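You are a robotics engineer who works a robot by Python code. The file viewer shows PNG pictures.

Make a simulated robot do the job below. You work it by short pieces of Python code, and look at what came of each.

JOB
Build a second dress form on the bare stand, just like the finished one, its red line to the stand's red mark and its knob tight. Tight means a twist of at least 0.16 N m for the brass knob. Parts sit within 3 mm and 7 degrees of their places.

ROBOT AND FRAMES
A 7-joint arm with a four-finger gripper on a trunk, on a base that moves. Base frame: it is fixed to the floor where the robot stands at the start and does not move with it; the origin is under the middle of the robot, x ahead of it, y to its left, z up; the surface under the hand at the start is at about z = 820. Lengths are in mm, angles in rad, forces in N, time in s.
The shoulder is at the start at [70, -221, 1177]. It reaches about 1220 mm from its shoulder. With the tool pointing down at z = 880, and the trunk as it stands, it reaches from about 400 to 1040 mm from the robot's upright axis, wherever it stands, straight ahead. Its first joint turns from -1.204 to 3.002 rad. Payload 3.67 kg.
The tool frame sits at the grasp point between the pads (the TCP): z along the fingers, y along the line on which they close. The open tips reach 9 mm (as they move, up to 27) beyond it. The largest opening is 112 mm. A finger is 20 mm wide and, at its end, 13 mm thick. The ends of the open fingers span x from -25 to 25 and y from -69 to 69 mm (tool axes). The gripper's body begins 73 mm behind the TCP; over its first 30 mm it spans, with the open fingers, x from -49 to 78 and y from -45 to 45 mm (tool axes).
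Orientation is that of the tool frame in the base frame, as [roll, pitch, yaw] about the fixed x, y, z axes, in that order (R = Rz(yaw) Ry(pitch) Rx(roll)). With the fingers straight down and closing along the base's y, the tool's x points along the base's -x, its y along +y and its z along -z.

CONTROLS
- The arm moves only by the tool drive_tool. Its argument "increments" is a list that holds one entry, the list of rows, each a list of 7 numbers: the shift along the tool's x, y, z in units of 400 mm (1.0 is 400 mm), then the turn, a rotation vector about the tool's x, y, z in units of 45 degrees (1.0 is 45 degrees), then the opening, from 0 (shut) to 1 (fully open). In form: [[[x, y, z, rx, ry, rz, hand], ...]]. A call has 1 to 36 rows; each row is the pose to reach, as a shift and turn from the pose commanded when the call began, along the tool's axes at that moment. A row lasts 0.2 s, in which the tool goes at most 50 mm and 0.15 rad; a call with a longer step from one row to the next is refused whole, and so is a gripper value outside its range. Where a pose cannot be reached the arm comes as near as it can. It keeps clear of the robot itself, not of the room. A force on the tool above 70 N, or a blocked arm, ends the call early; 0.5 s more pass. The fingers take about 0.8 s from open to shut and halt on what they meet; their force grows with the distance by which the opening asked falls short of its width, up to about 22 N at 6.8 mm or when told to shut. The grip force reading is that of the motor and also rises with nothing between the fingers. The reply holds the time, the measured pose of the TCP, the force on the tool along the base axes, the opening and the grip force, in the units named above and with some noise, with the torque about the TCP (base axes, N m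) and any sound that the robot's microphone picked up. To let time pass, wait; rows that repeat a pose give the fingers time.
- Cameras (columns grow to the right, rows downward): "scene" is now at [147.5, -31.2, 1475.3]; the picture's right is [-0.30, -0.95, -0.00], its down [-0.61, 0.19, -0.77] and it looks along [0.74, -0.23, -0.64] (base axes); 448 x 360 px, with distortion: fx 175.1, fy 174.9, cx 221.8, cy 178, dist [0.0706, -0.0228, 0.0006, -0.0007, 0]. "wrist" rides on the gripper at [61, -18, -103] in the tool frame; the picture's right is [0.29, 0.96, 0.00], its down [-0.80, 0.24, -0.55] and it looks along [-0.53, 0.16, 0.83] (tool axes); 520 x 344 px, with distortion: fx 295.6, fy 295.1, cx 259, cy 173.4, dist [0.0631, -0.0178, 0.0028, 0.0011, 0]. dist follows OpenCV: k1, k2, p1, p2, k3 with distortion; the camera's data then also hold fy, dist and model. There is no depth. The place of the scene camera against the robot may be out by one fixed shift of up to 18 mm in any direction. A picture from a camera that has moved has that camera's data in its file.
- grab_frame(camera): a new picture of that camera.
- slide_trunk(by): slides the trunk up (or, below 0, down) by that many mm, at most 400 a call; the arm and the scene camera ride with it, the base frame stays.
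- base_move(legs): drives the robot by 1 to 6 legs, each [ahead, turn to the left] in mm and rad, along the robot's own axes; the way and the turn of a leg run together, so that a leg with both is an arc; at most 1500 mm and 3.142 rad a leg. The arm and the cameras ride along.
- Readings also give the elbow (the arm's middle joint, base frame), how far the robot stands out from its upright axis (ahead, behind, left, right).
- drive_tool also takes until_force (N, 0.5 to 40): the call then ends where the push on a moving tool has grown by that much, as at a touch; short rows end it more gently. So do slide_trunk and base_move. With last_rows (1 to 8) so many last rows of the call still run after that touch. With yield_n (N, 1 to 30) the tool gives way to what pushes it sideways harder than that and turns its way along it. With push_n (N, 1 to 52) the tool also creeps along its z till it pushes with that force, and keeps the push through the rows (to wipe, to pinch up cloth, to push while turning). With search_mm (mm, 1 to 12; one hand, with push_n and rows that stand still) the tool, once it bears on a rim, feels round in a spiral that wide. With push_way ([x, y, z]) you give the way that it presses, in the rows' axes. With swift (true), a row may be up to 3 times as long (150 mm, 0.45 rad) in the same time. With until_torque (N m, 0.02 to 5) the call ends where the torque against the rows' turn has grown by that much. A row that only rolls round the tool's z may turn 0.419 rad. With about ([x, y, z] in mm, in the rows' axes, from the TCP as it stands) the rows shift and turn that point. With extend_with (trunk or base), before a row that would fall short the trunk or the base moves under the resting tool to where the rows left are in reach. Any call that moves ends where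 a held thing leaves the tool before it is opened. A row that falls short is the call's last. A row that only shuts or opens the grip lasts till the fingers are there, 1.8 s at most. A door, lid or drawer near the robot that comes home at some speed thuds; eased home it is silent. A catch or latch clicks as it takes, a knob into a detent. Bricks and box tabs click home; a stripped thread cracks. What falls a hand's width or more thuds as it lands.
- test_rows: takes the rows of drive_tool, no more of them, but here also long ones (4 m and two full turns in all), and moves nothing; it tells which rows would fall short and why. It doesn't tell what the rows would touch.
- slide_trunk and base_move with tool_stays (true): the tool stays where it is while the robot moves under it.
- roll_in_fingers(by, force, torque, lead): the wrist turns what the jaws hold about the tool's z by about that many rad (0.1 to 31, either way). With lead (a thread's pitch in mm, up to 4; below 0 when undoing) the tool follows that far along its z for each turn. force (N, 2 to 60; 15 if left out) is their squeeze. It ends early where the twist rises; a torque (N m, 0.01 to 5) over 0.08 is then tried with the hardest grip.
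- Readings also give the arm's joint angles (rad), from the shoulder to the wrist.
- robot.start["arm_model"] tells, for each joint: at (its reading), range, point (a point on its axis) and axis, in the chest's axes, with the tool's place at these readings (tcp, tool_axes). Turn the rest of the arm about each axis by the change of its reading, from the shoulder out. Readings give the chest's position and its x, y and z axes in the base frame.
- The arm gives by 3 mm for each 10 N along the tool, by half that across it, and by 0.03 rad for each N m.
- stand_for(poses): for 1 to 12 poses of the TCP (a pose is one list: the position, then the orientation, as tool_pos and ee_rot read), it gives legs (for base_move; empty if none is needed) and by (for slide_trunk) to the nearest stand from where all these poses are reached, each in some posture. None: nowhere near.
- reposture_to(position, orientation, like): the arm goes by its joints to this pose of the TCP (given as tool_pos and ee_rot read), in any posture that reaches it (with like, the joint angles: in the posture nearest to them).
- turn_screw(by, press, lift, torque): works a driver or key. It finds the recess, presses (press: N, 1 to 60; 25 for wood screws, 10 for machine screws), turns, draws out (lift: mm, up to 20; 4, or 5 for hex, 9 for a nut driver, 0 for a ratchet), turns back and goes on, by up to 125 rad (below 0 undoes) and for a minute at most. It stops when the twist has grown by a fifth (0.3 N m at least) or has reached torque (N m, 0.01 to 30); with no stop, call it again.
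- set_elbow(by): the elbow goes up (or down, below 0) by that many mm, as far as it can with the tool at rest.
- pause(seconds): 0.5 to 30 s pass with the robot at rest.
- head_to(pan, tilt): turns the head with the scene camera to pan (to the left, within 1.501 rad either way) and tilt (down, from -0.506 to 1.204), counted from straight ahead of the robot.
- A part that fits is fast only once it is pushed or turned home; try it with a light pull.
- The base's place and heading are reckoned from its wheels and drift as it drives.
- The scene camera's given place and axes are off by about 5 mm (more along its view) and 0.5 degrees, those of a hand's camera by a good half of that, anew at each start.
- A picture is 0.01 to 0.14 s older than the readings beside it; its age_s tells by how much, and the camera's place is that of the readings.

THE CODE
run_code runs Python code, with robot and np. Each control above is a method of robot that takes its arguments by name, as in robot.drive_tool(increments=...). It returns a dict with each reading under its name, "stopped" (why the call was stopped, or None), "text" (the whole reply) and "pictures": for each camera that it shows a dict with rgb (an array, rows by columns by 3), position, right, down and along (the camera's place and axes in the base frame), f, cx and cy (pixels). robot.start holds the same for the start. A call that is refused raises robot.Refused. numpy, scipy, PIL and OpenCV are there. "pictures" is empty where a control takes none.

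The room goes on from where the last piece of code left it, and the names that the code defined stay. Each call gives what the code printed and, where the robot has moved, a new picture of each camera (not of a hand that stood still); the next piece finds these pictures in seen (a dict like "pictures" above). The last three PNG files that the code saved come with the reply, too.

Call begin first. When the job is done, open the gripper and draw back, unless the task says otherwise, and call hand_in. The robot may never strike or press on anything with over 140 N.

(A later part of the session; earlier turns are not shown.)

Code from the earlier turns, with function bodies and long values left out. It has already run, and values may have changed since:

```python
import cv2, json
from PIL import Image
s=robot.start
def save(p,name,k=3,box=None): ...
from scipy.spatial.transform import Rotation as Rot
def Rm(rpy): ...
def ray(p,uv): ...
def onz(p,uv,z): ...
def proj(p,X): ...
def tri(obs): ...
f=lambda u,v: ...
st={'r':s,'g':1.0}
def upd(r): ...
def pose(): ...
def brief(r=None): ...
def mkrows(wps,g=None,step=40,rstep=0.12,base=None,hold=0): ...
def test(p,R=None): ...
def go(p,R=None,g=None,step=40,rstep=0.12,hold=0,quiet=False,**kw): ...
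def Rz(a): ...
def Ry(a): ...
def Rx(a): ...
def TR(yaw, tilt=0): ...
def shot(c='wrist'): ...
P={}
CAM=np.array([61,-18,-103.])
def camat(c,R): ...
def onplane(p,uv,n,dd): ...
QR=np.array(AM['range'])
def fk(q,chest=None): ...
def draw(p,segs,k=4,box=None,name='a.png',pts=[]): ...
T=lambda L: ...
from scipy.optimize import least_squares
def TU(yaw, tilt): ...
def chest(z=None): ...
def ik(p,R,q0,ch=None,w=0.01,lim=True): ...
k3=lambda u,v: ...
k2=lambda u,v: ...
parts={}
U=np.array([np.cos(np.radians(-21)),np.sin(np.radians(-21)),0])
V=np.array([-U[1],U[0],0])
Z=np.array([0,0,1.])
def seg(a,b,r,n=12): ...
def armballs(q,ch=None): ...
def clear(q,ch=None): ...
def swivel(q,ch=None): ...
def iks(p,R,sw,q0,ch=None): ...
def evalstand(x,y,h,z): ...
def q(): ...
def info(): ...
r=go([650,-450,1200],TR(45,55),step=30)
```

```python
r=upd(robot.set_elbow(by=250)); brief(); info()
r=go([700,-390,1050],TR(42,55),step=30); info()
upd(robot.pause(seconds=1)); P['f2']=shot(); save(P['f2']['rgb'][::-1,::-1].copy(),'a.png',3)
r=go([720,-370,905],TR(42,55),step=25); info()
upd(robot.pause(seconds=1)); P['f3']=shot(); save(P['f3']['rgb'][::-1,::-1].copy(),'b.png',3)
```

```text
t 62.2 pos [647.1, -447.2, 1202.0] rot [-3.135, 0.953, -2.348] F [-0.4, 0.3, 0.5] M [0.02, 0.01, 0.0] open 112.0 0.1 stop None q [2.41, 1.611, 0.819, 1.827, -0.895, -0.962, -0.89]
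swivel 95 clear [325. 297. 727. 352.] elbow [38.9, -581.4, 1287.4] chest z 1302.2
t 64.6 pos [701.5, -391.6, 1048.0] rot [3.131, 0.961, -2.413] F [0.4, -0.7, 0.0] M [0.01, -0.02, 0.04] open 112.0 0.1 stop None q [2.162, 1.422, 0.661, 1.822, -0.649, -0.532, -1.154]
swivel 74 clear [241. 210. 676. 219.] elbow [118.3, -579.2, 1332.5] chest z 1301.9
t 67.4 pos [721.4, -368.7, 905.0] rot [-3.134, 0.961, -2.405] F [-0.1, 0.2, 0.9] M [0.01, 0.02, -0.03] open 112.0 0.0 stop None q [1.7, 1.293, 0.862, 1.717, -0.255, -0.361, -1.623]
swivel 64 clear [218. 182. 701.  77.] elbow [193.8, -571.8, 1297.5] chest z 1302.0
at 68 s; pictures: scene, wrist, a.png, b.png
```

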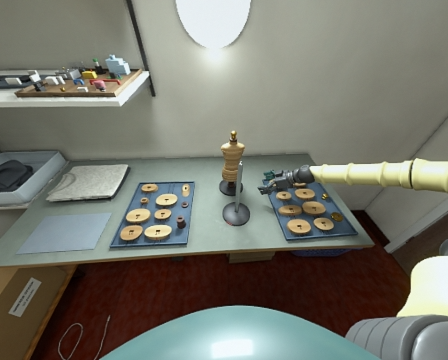

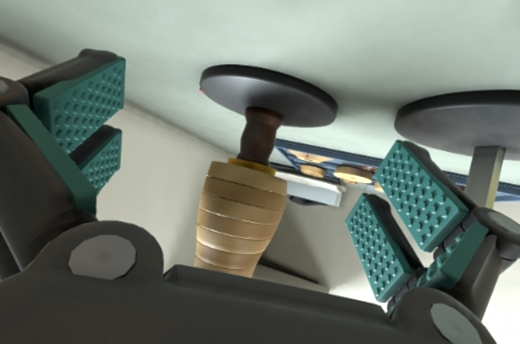

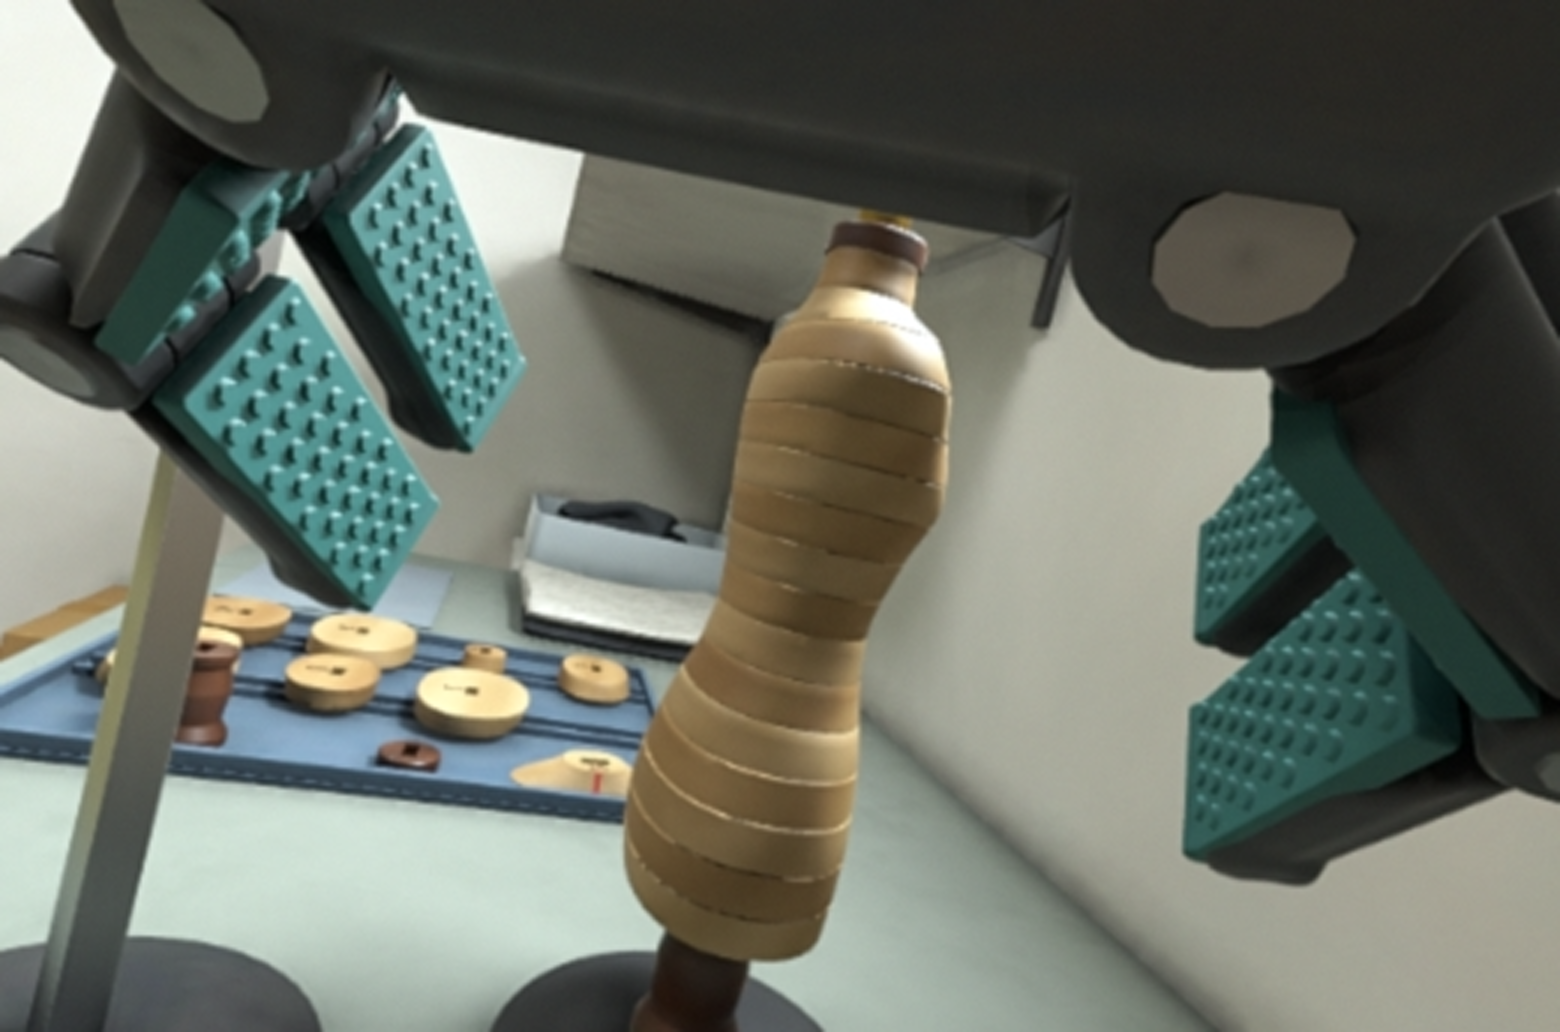

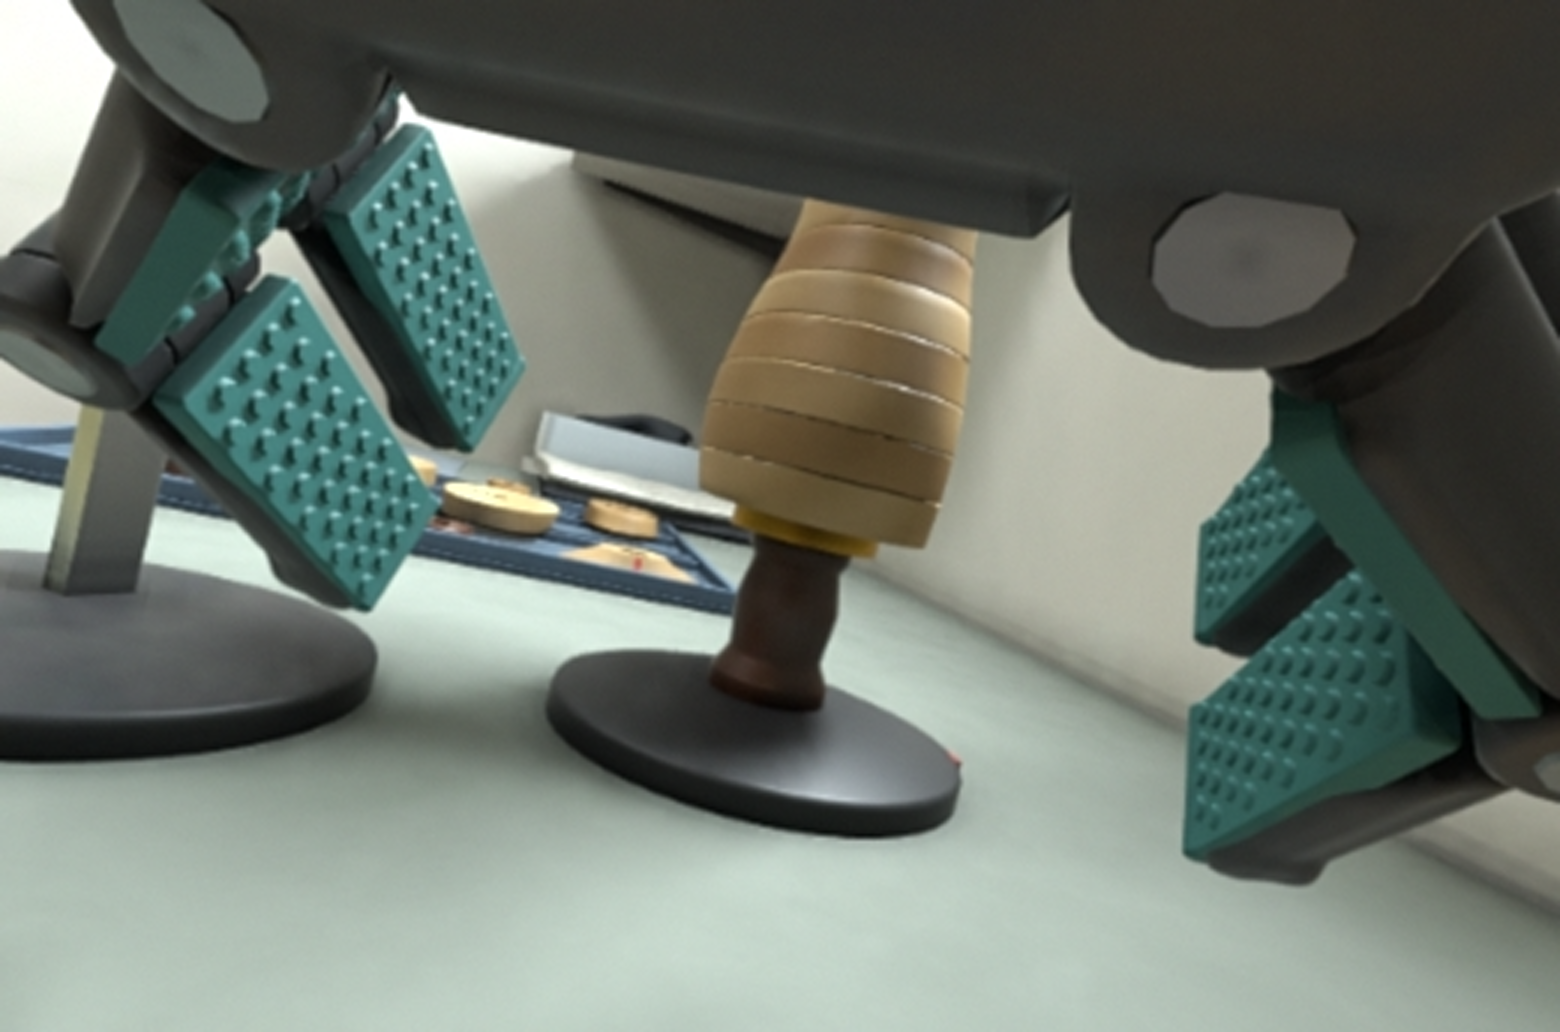

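```python
def lookat(X,dist,R,uv=(255,140)):
    # TCP position that puts X at pixel uv, dist away
    p=seen['wrist']; tp,tR=pose()
    d=RC@np.array([(uv[0]-259)/295.6,(uv[1]-173.4)/295.1,1]); d/=np.linalg.norm(d)
    return np.array(X,float)-R@(CAM+d*dist)
w=s['pictures']['wrist']; R0=Rm(s['ee_rot']); RC=R0.T@np.c_[w['right'],w['down'],w['along']]; print(RC, R0.T@(w['position']-s['tool_pos']))
def snap(name,c='wrist',wait=0.8):
    if wait: upd(robot.pause(seconds=wait))
    p=dict(shot(c)); p['tp'],p['tR']=pose(); p['open']=st['r']['opening']; P[name]=p; return p
r=go([660,-400,1050],TR(50,55),step=30); info()
R=TR(75,55); t=lookat([654,-168,1165],185,R); print(t)
r=go(t,R,step=30); info()
p=snap('rt1'); save(p['rgb'][::-1,::-1].copy(),'a.png',3)
```

```text
[[ 0.29 -0.8  -0.53]
 [ 0.96  0.24  0.16]
 [ 0.   -0.56  0.83]] [  60.73  -19.24 -102.43]
t 70.6 pos [659.3, -401.6, 1051.2] rot [-3.14, 0.967, -2.271] F [0.3, 0.7, 0.2] M [0.0, -0.03, 0.0] open 112.0 0.1 stop None q [2.152, 1.511, 0.716, 1.824, -0.658, -0.71, -1.265]
swivel 78 clear [267. 248. 706. 221.] elbow [80.6, -580.5, 1308.3] chest z 1302.0
[ 641.77 -229.2  1183.18]
t 72.8 pos [640.6, -228.4, 1182.3] rot [-3.139, 0.96, -1.824] F [-0.8, -0.5, -0.8] M [-0.01, 0.0, -0.02] open 112.0 0.1 stop None q [2.19, 1.351, 0.885, 1.979, -0.595, -0.937, -1.232]
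swivel 82 clear [134. 142. 536. 354.] elbow [150.9, -573.8, 1363.9] chest z 1303.5
at 74 s; pictures: scene, wrist, a.png
```

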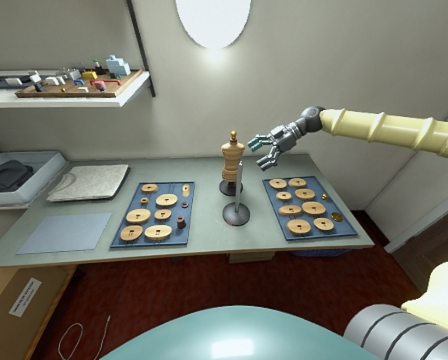

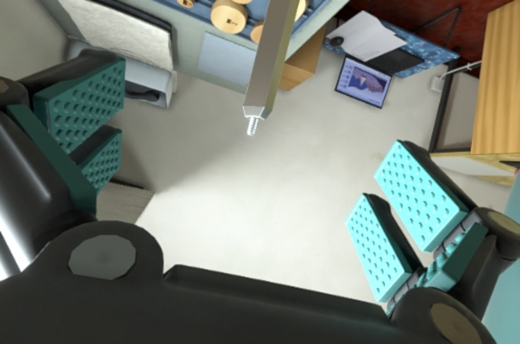

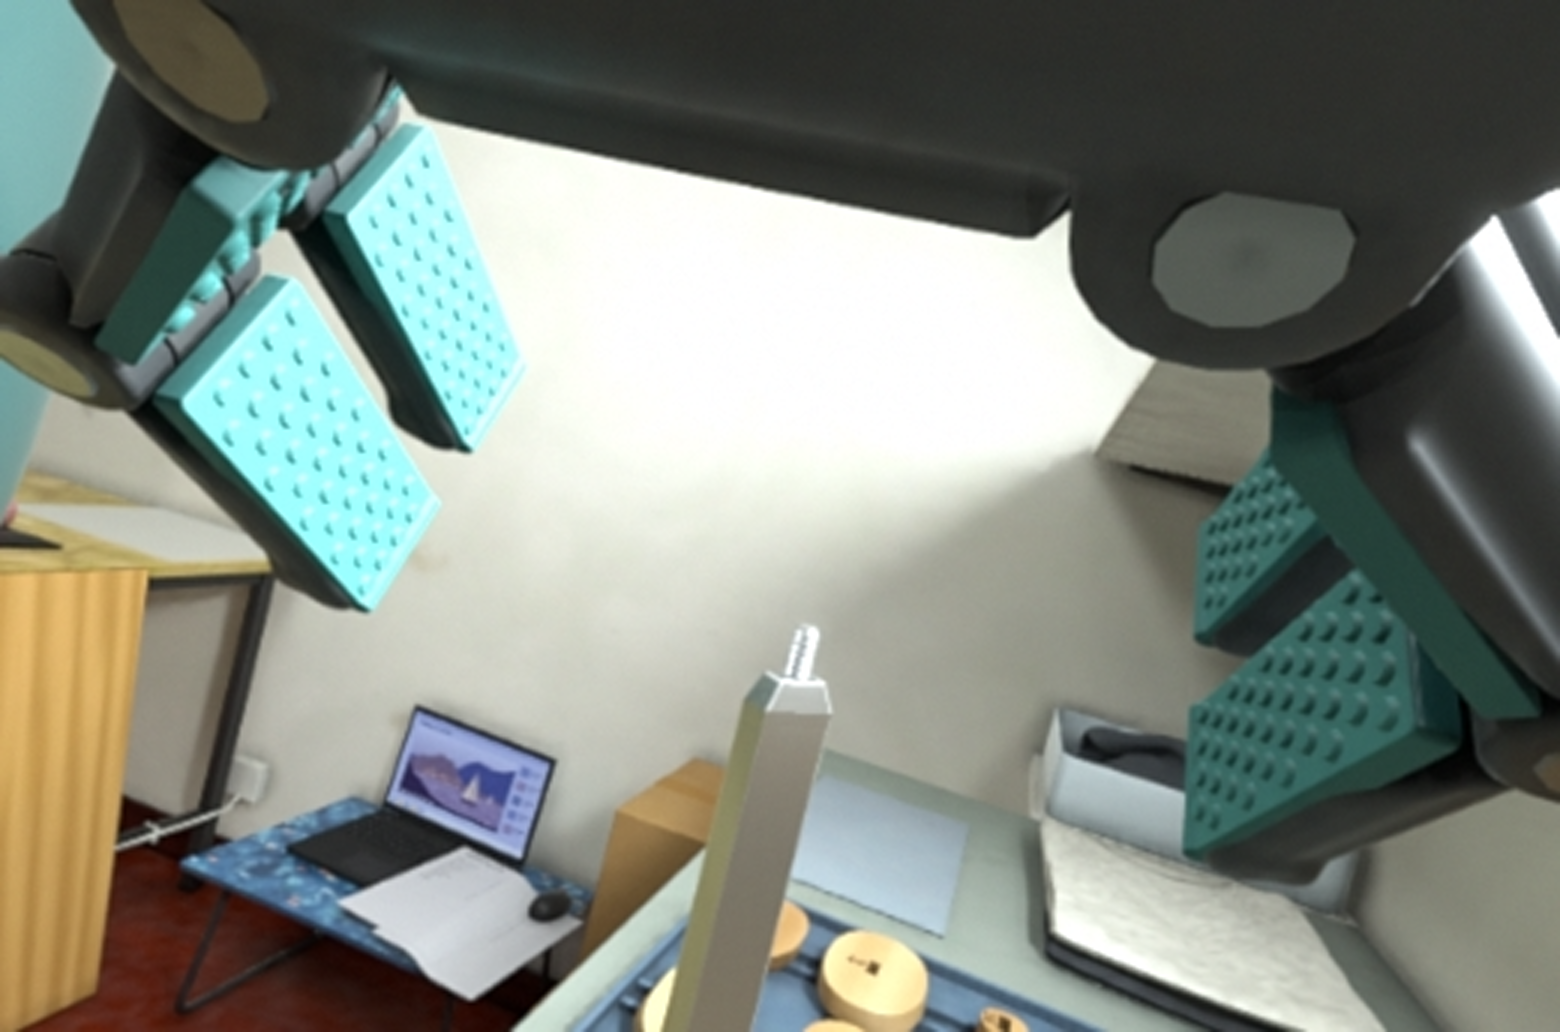

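```python
R=TR(30,45); t=lookat([654,-168,1170],190,R); print(t)
r=go(t+[0,0,15],R,step=30); info(); p=snap('rt2')
r=go([600,-230,1260],TR(-21,10),step=30); info()
R=TR(-21,0); t=lookat([654,-168,1170],175,R); print(t)
r=go(t,R,step=30); info(); p=snap('rt3')
R=TR(-90,0); t=lookat([654,-168,1170],175,R); print(t)
r=go(t,R,step=30); info(); p=snap('rt4')
def sheet(names,X,half=40,k=6,name='a.png',segs=[],pts=[],ncol=4):
    ims=[]
    for n in names:
        p=P[n]; c=np.round(proj(p,X)).astype(int); x0=int(np.clip(c[0]-half,0,p['rgb'].shape[1]-2*half));y0=int(np.clip(c[1]-half,0,p['rgb'].shape[0]-2*half))
        im=draw(p,segs,k,(x0,y0,x0+2*half,y0+2*half),None,pts); cv2.putText(im,f'{n} {x0},{y0}',(4,16),0,0.55,(255,255,0),1,cv2.LINE_AA); ims.append(im)
    ncol=min(ncol,len(ims))
    while len(ims)%ncol: ims.append(ims[0]*0)
    Image.fromarray(np.vstack([np.hstack(ims[i:i+ncol]) for i in range(0,len(ims),ncol)])).save(name)
sheet(['rt1','rt2','rt3','rt4'],[654,-168,1168],half=30,k=10,ncol=2)
for n in ['rt1','rt2','rt3','rt4']:
    p=P[n]; print(p['tR'].T@(p['position']-p['tp']), Rot.from_matrix(p['tR'].T@np.c_[p['right'],p['down'],p['along']]@RC.T).as_rotvec()*1000)
```

```text
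[ 601.85 -203.45 1200.3 ]
t 75.6 pos [601.2, -204.7, 1216.3] rot [3.139, 0.782, -2.617] F [0.1, -0.2, 0.6] M [0.03, 0.01, 0.01] open 112.0 0.0 stop None q [2.498, 1.464, 0.784, 2.375, -1.614, -0.845, 0.291]
swivel 89 clear [154. 229. 517. 368.] elbow [90.3, -578.5, 1353.3] chest z 1303.2
t 79.3 pos [600.6, -229.7, 1256.6] rot [-3.141, 0.174, 2.778] F [0.1, -0.4, 0.5] M [0.01, 0.01, 0.01] open 112.0 0.0 stop None q [2.571, 1.072, 0.782, 2.176, -1.307, -1.382, 1.154]
swivel 73 clear [182. 220. 450. 368.] elbow [196.3, -521.9, 1518.3] chest z 1302.9
[ 637.66 -164.77 1222.56]
t 80.4 pos [638.6, -163.0, 1223.6] rot [-3.134, 0.002, 2.77] F [1.5, 0.6, 0.1] M [-0.06, -0.02, -0.02] open 112.0 0.1 stop None q [2.424, 0.878, 0.819, 2.063, -1.138, -1.325, 1.169]
swivel 65 clear [134. 162. 361. 366.] elbow [286.3, -470.3, 1549.5] chest z 1301.0
[ 651.16 -151.59 1222.56]
t 83.6 pos [650.5, -150.7, 1223.8] rot [-3.138, -0.004, 1.571] F [0.3, -0.4, 0.2] M [0.0, 0.0, 0.01] open 112.0 0.1 stop None q [2.508, 0.768, 0.681, 2.039, -1.038, -1.206, 2.313]
swivel 56 clear [133. 156. 346. 366.] elbow [295.3, -433.7, 1601.7] chest z 1301.3
[  61.27  -18.63 -102.47] [-4.47  1.03  0.04]
[  61.32  -17.36 -101.7 ] [ 0.06 -0.16 -0.85]
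[  62.37  -16.14 -102.9 ] [-0.19  1.16  0.79]
[  60.53  -19.09 -101.89] [ 1.43  1.61 -0.67]
at 84 s; pictures: scene, wrist, a.png
```

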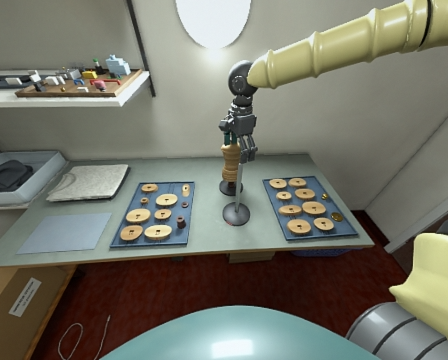

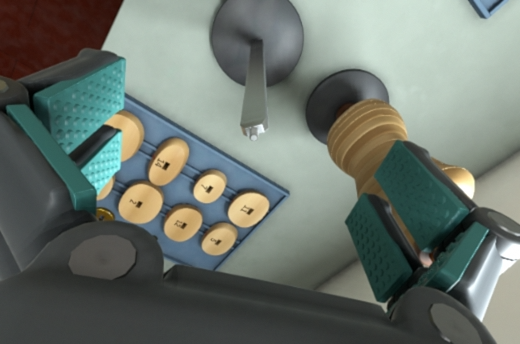

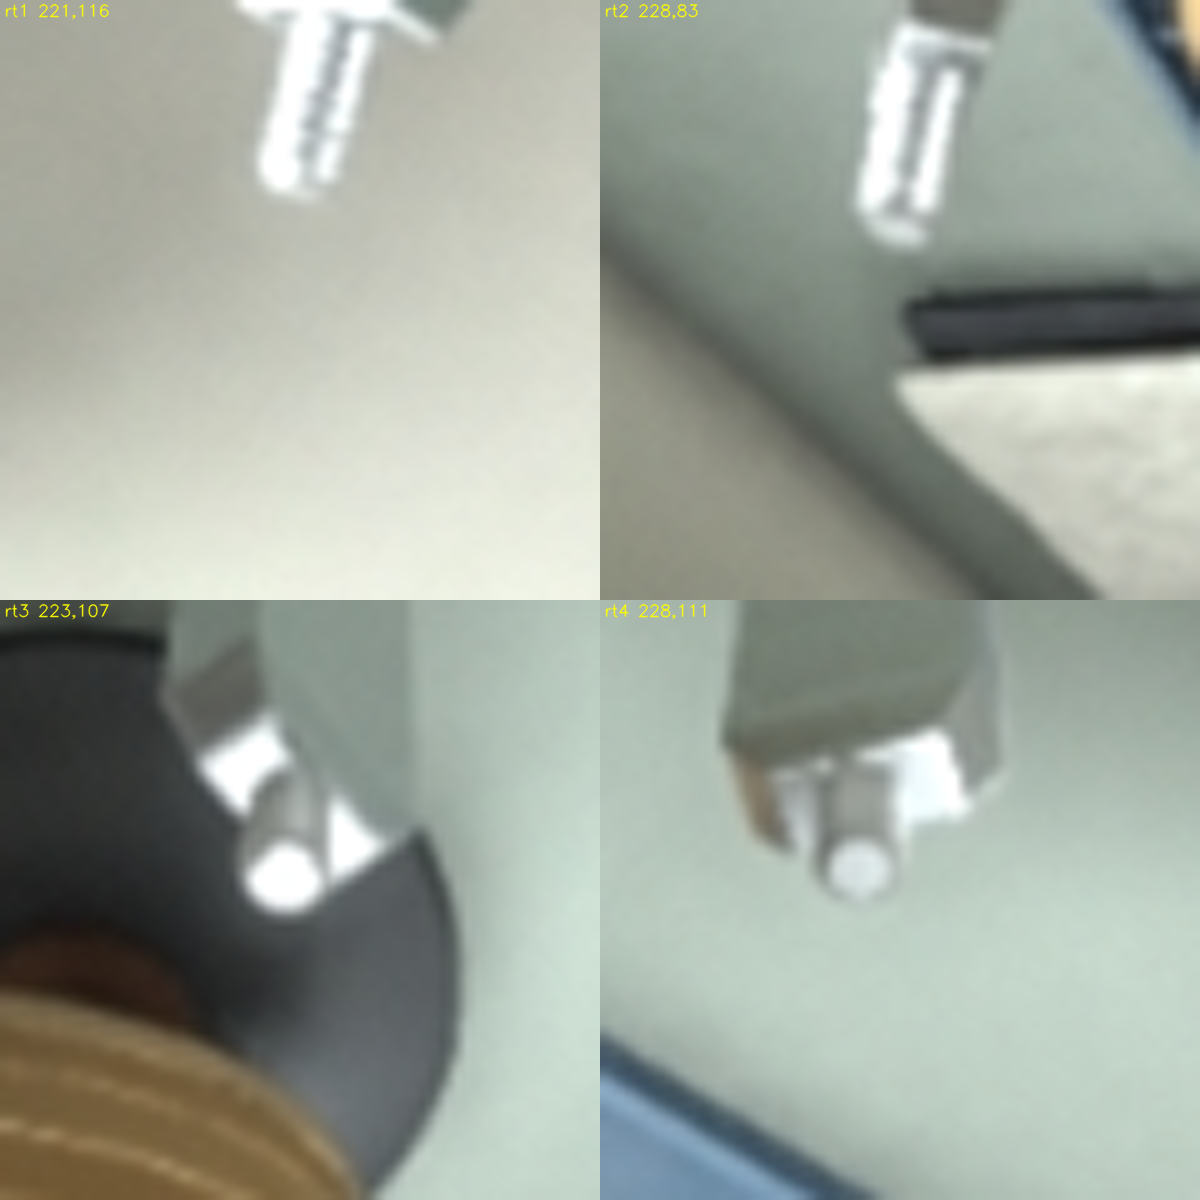

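```python
A=[];B=[]
for i in range(10):
    r=robot.grab_frame(camera='wrist'); p=r['pictures']['wrist']
    if i==0: print(r.keys())
    A.append(np.r_[p['position'],p['along']*1000,p['right']*1000]); 
    if 'tool_pos' in r: B.append(np.r_[r['tool_pos'],np.array(r['ee_rot'])*1000,np.array(r['joint angles'])*1000])
print(np.array(A)); print(np.array(B))
def sp(x0,y0,u,v,k=10,W=600): return (x0+((u%W)+.5)/k-.5,y0+((v%W)+.5)/k-.5)
tipobs=[('rt1',sp(221,116,297,192)),('rt2',sp(228,83,897,232)),('rt3',sp(223,107,284,879)),('rt4',sp(228,111,860,868))]
print(tri([(P[n],uv) for n,uv in tipobs]))
```

```text
dict_keys(['stopped', 'text', 'taken', 'pictures'])
[[ 631.8  -90.7 1325.9  156.8 -526.5 -835.6  956.9  290.2   -3.3]
 [ 631.8  -90.7 1325.9  156.8 -526.5 -835.6  956.9  290.2   -3.3]
 [ 631.8  -90.7 1325.9  156.8 -526.5 -835.6  956.9  290.2   -3.3]
 [ 631.8  -90.7 1325.9  156.8 -526.5 -835.6  956.9  290.2   -3.3]
 [ 631.8  -90.7 1325.9  156.8 -526.5 -835.6  956.9  290.2   -3.3]
 [ 631.8  -90.7 1325.9  156.8 -526.5 -835.6  956.9  290.2   -3.3]
 [ 631.8  -90.7 1325.9  156.8 -526.5 -835.6  956.9  290.2   -3.3]
 [ 631.8  -90.7 1325.9  156.8 -526.5 -835.6  956.9  290.2   -3.3]
 [ 631.8  -90.7 1325.9  156.8 -526.5 -835.6  956.9  290.2   -3.3]
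 [ 631.8  -90.7 1325.9  156.8 -526.5 -835.6  956.9  290.2   -3.3]]
[]
(array([ 654.37, -169.7 , 1162.33]), [array([2.2, 1.8]), array([ 0.7, -1.3]), array([-0.5, -1.3]), array([4.2, 1.6])])
at 84 s; pictures: none, as the robot has not moved
```

```python
A=[];B=[]
for i in range(25):
    upd(robot.pause(seconds=0.5)); p=shot(); tp,tR=pose()
    A.append(tR.T@(p['position']-tp)); B.append(tR.T@np.c_[p['right'],p['down'],p['along']])
print(np.mean(A,0),np.std(A,0))
CAM=np.mean(A,0); RC=Rot.from_matrix(np.array(B)).mean().as_matrix(); print(np.round(RC,4).tolist())
r=upd(robot.slide_trunk(by=85)); brief()
print(test([640,-176,1270],TU(28,45)))
print(test([640,-176,1270],TU(50,45)))
```

```text
[  60.43  -19.09 -101.89] [0. 0. 0.]
[[0.2891, -0.7972, -0.53], [0.9573, 0.2413, 0.1592], [0.001, -0.5534, 0.8329]]
t 98.7 pos [649.9, -151.7, 1307.1] rot [-3.138, -0.004, 1.572] F [-1.3, 0.1, 0.3] M [0.0, 0.02, 0.0] open 112.0 0.1 stop None q [2.51, 0.768, 0.679, 2.039, -1.038, -1.206, 2.307]
every row is in reach
every row is in reach
at 99 s; pictures: scene, wrist
```

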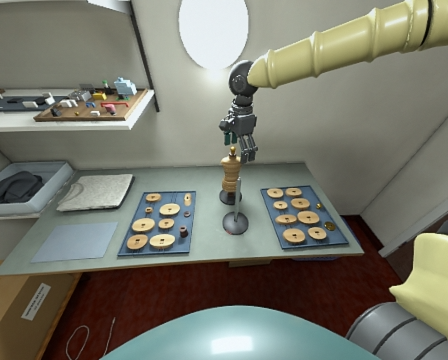

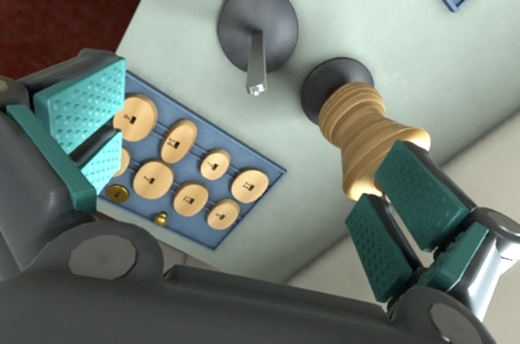

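```python
CAM=np.array([61,-18,-102.6])
def snap(name,c='wrist',wait=0.8):
    if wait: upd(robot.pause(seconds=wait))
    p=dict(shot(c)); p['tp'],p['tR']=pose(); p['open']=st['r']['opening']; p['q']=q(); p['chest']=chest(); P[name]=p; return p
r=go([640,-176,1270],TU(28,45),step=30); info(); p=snap('rt5')
r=go([654,-170,1225],TU(28,45),step=30); info(); p=snap('rt6')
sheet(['rt5','rt6'],[654,-169,1160],half=30,k=10,ncol=2)
```

```text
t 102.0 pos [640.7, -175.3, 1272.6] rot [3.14, -0.782, 0.491] F [0.0, 0.1, 0.3] M [-0.01, 0.0, 0.01] open 112.0 0.0 stop None q [2.854, 0.613, -0.031, 2.346, -0.88, 0.082, 3.03]
swivel 33 clear [169. 223. 468. 452.] elbow [203.8, -377.6, 1781.2] chest z 1387.3
t 104.4 pos [655.2, -172.2, 1222.4] rot [3.13, -0.789, 0.493] F [0.6, -0.9, -0.4] M [-0.02, 0.02, 0.01] open 112.0 0.0 stop None q [2.717, 0.578, -0.019, 2.327, -0.724, 0.206, 2.859]
swivel 29 clear [117. 185. 456. 411.] elbow [260.4, -371.5, 1768.1] chest z 1386.2
at 105 s; pictures: scene, wrist, a.png
```

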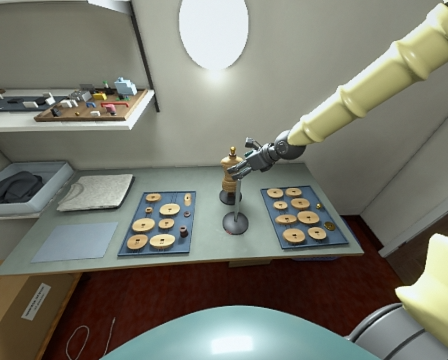

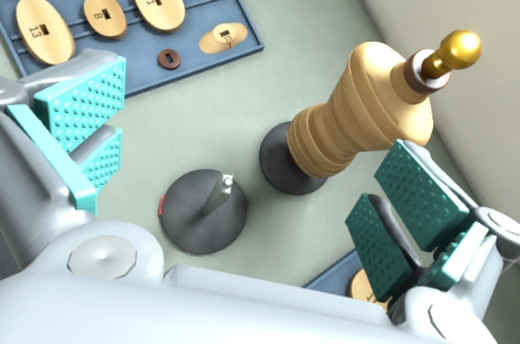

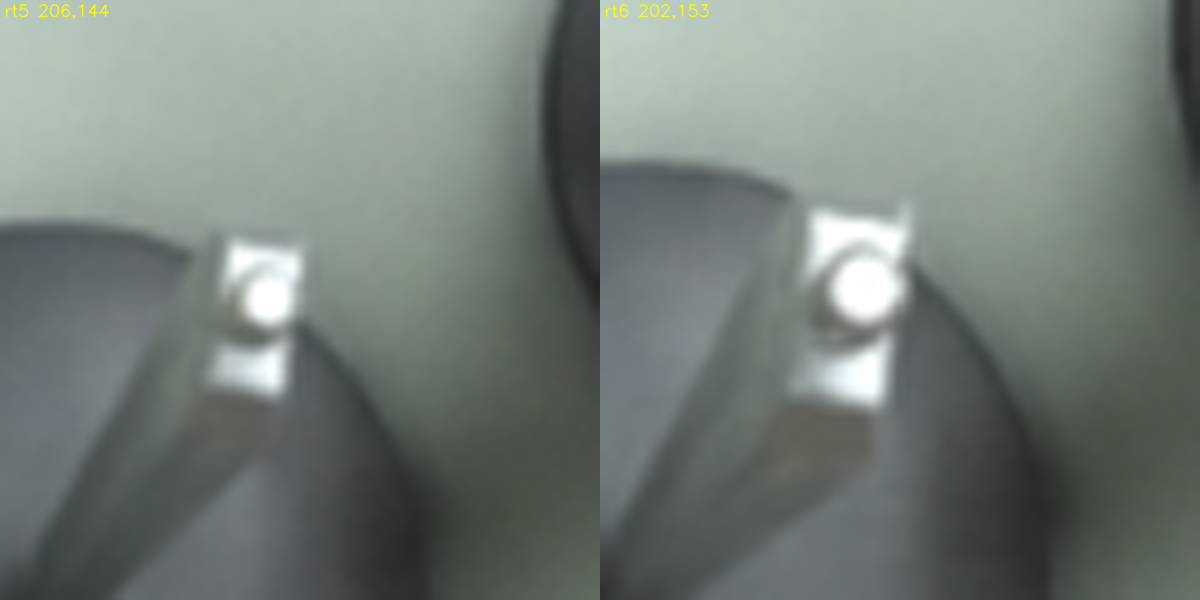

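```python
r=go([600,-260,1260],TU(45,45),step=30,quiet=True); info()
r=go([560,-470,1150],TU(69,45),step=30,quiet=True); info()
views=[('c1',[590,-480,840],300,TU(69,45),(240,150)),('c2',[500,-470,840],210,TU(69,45),(240,160)),('c3',[680,-520,840],210,TU(69,45),(240,160)),('c4',[590,-500,840],260,TU(69,10),(255,140)),('c5',[590,-500,840],260,TU(10,35),(255,140))]
for n,X,d,R,uv in views:
    t=lookat(X,d,R,uv); tx=test(t,R); print(n,t,tx)
    if 'every' not in tx: continue
    r=go(t,R,step=30,quiet=True); info(); snap(n)
    if r['stopped']: break
save(np.vstack([np.hstack([P['c1']['rgb'],P['c2']['rgb']]),np.hstack([P['c3']['rgb'],P['c4']['rgb']])]),'a.png',1.7)
```

```text
swivel 39 clear [214. 250. 568. 451.] elbow [140.3, -438.0, 1740.1] chest z 1387.1
swivel 38 clear [354. 338. 751. 340.] elbow [157.6, -517.3, 1628.0] chest z 1386.5
c1 [ 565.87 -527.69 1011.77] every row is in reach
swivel 39 clear [409. 384. 760. 200.] elbow [194.3, -553.5, 1523.0] chest z 1390.2
c2 [ 492.06 -490.24  927.18] every row is in reach
swivel 38 clear [401. 407. 757. 113.] elbow [157.1, -566.2, 1471.4] chest z 1385.6
c3 [ 672.06 -540.24  927.18] every row is in reach
swivel 31 clear [411. 343. 744. 116.] elbow [314.6, -525.2, 1425.3] chest z 1384.9
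c4 [ 589.03 -467.01  976.1 ] every row is in reach
swivel 12 clear [265. 248. 691. 205.] elbow [378.0, -420.4, 1626.3] chest z 1386.6
c5 [ 558.32 -492.66  976.21] every row is in reach
swivel 39 clear [321. 339. 751. 180.] elbow [153.8, -550.4, 1547.8] chest z 1386.5
at 127 s; pictures: scene, wrist, a.png
```

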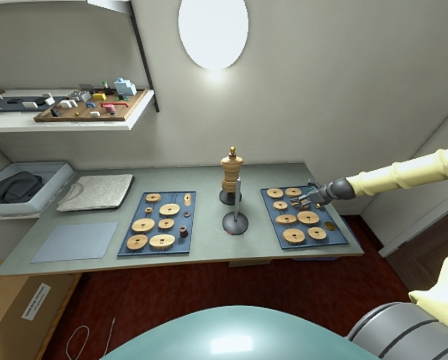

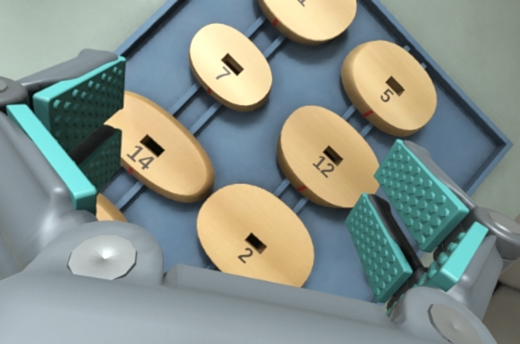

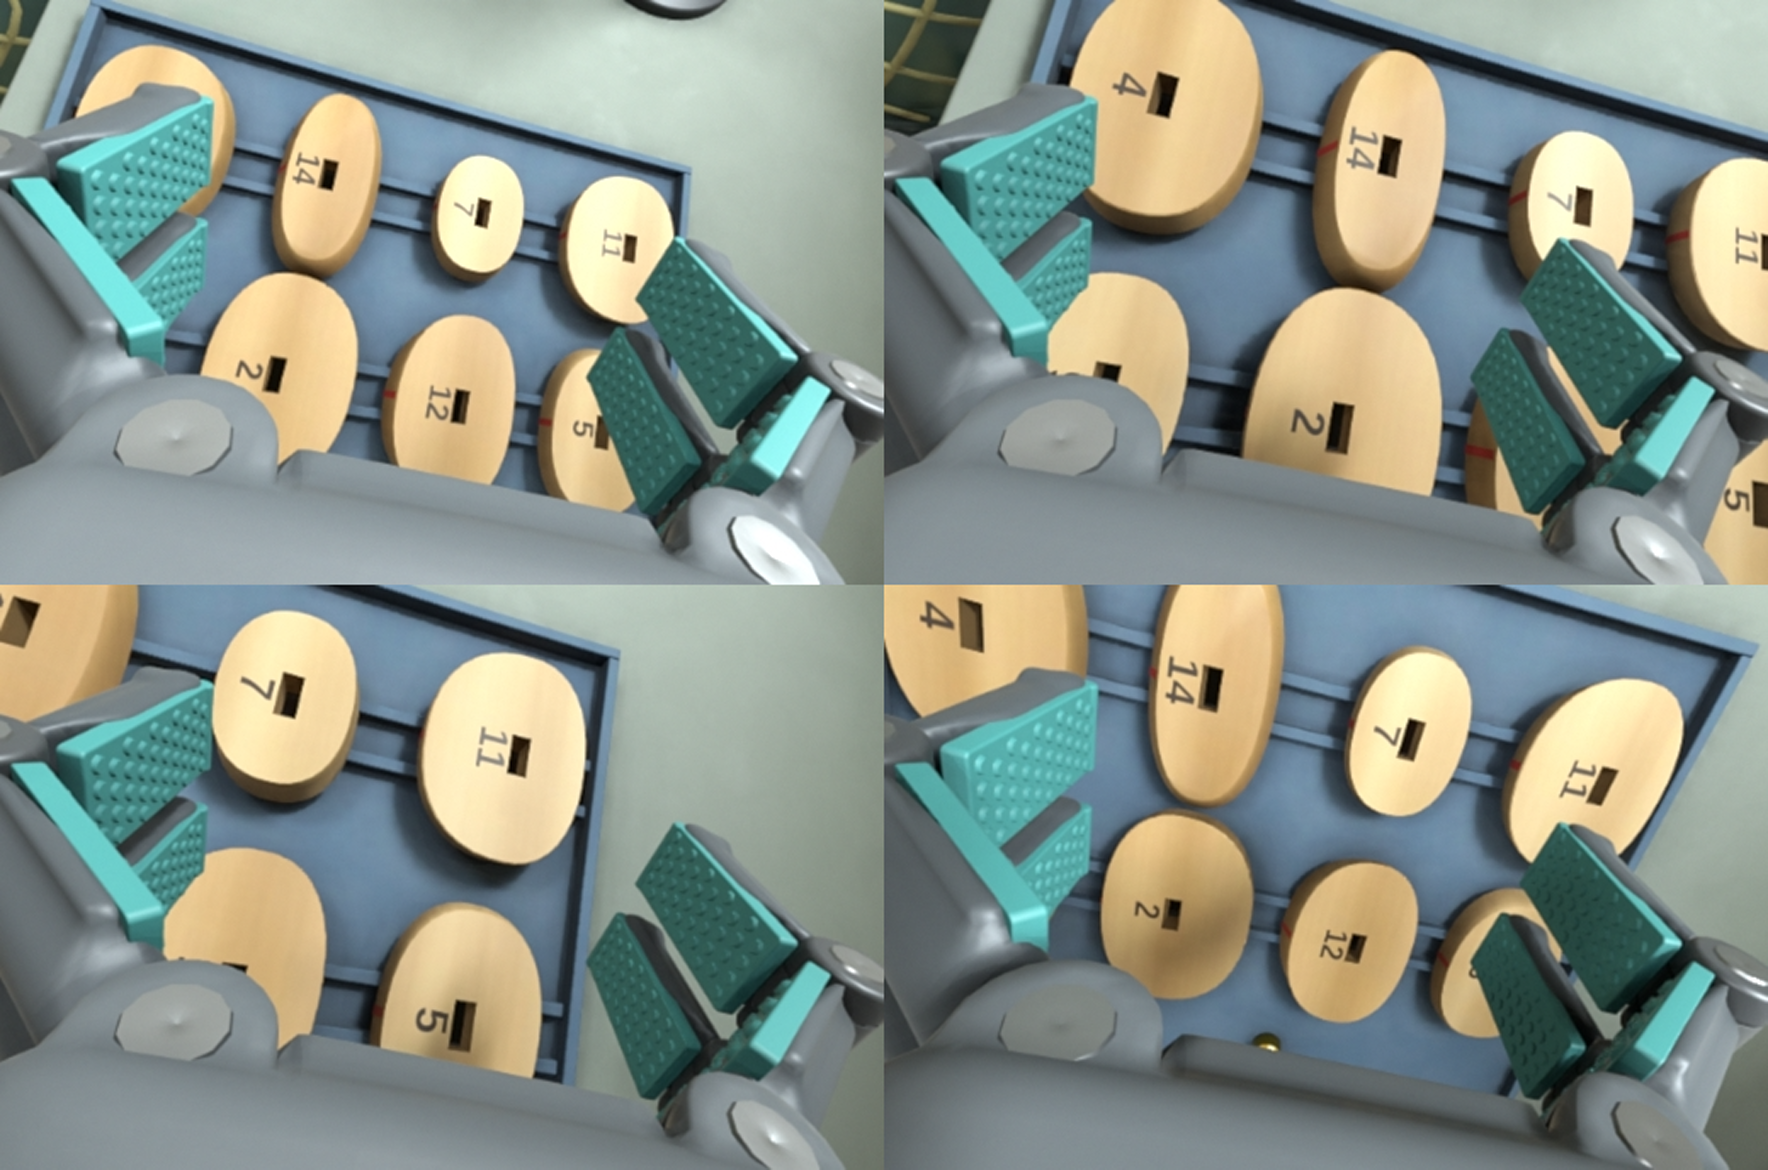

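```python
views=[('c6',[480,-500,840],240,TU(69,25),(255,140)),('c7',[560,-500,840],260,TU(120,10),(255,130)),('c8',[500,-520,840],250,TU(170,0),(255,130)),('c9',[640,-520,840],250,TU(170,20),(255,130)),('c10',[590,-500,840],270,TU(230,10),(255,130)),('c11',[480,-590,830],210,TU(159,0),(255,130))]
for n,X,d,R,uv in views:
    t=lookat(X,d,R,uv); tx=test(t,R); print(n,t,tx)
    if 'every' not in tx: continue
    r=go(t,R,step=30,quiet=True); info(); snap(n)
    if r['stopped']: break
N=[n for n,*_ in views if n in P]
while len(N)<6:N.append(N[0])
save(np.vstack([np.hstack([P[n]['rgb'] for n in N[:3]]),np.hstack([P[n]['rgb'] for n in N[3:]])]),'a.png',1.2)
```

```text
c6 [ 468.08 -502.15  959.48] every row is in reach
swivel 26 clear [380. 396. 752. 179.] elbow [201.2, -530.7, 1581.2] chest z 1386.6
c7 [ 539.69 -485.8   978.57] every row is in reach
swivel 20 clear [297. 284. 726. 206.] elbow [320.5, -468.1, 1611.2] chest z 1385.0
c8 [ 456.96 -521.95  963.52] every row is in reach
swivel 20 clear [338. 358. 749. 193.] elbow [260.8, -491.9, 1623.9] chest z 1385.9
c9 [ 641.06 -529.72  970.45] every row is in reach
swivel 25 clear [294. 214. 686. 193.] elbow [398.4, -453.3, 1529.3] chest z 1385.8
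c10 [ 582.84 -526.55  988.19] every row is in reach
swivel 33 clear [266. 232. 683. 216.] elbow [302.5, -496.1, 1579.0] chest z 1385.8
c11 [ 454.34 -585.52  917.34] every row is in reach
swivel 24 clear [394. 400. 751. 149.] elbow [237.7, -527.5, 1564.6] chest z 1385.8
at 147 s; pictures: scene, wrist, a.png
```

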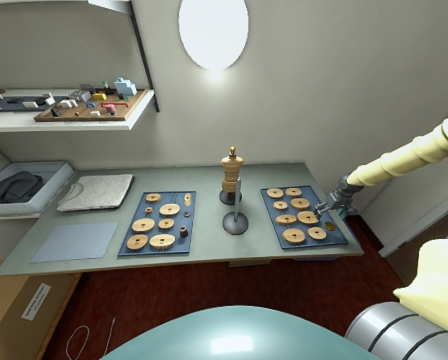

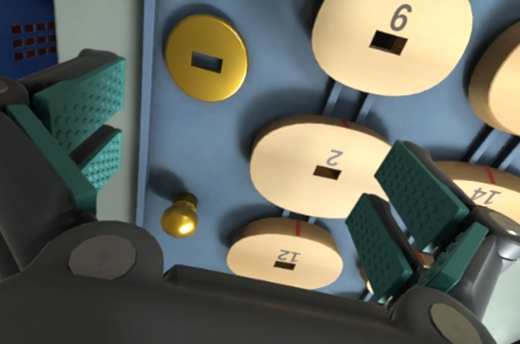

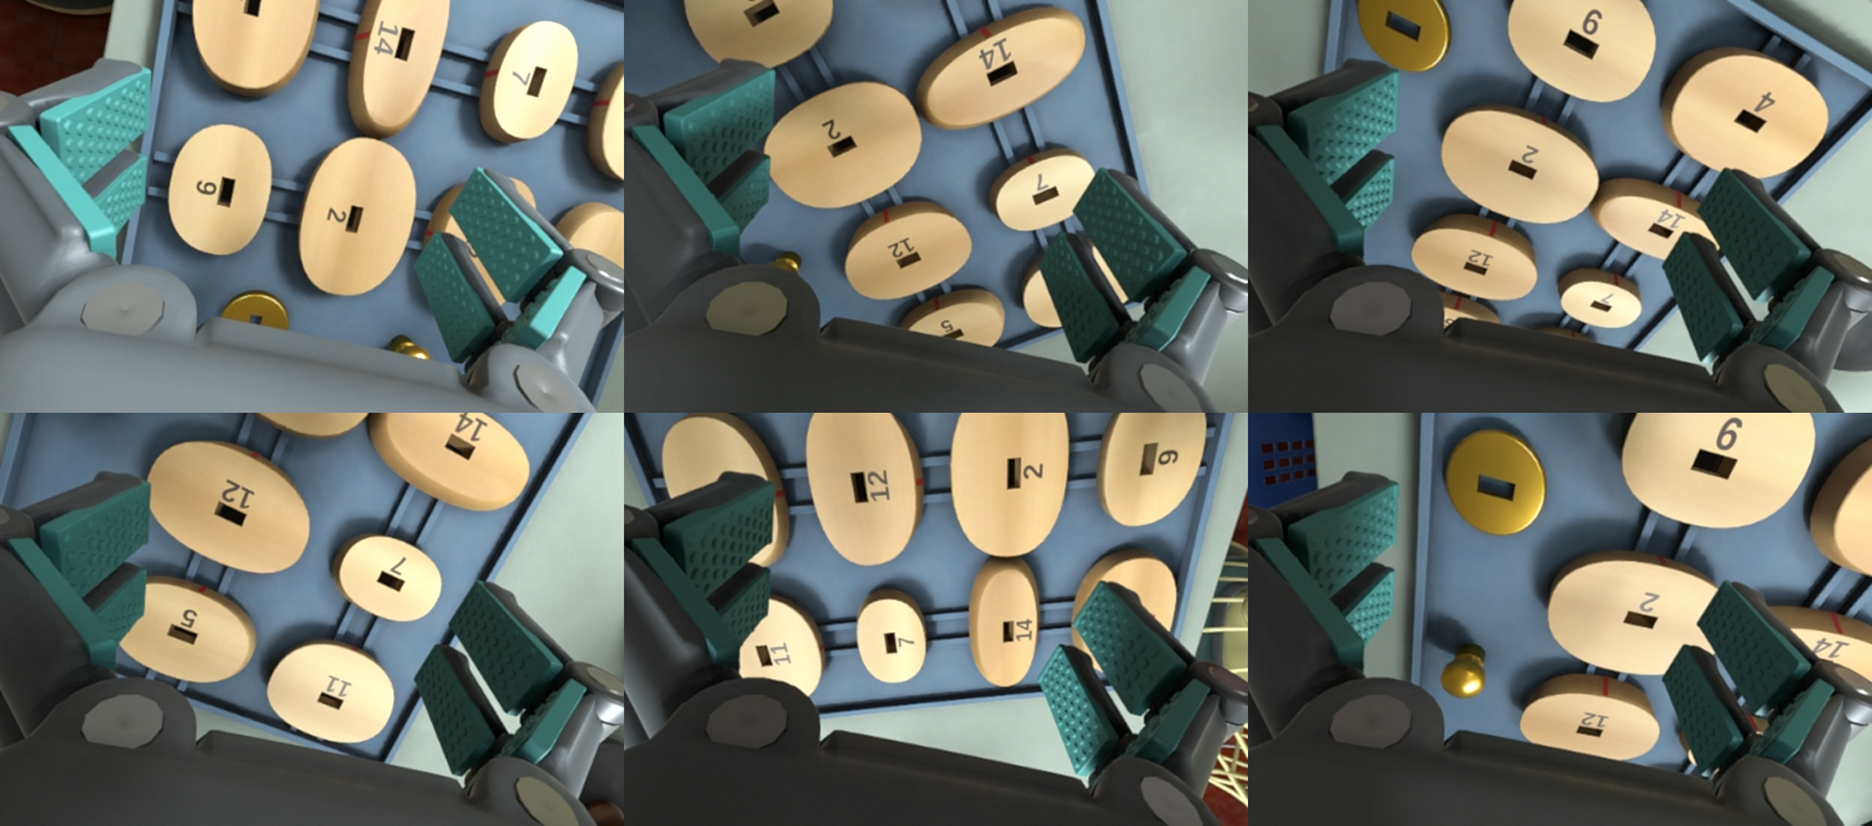

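```python
def ortho(p,c,half=15,res=0.1,ex=None,ey=None,interp=cv2.INTER_CUBIC):
    # top view about c; picture right = ex, picture down = ey
    ex=-V if ex is None else ex; ey=-U if ey is None else ey
    n=int(round(2*half/res)); a=(np.arange(n)-(n-1)/2)*res
    X=np.array(c,float)+a[None,:,None]*ex+a[:,None,None]*ey
    uv=proj(p,X.reshape(-1,3)).reshape(n,n,2).astype(np.float32)
    return cv2.remap(p['rgb'],uv[...,0],uv[...,1],interp,borderMode=cv2.BORDER_CONSTANT)
a=ortho(P['c8'],[435,-506,840],60,0.25); b=ortho(P['l1'],[1010,219,840],60,0.25); c=ortho(P['c8'],[518,-534,840],60,0.25)
Image.fromarray(np.hstack([a,b,c])).save('a.png')
a=ortho(P['r2'],[470,-500,840],190,0.5); b=ortho(P['l1'],[850,200,840],250,0.5*250/190)
Image.fromarray(np.hstack([a,b])).save('b.png')
```

```text
at 147 s; pictures: a.png, b.png
```

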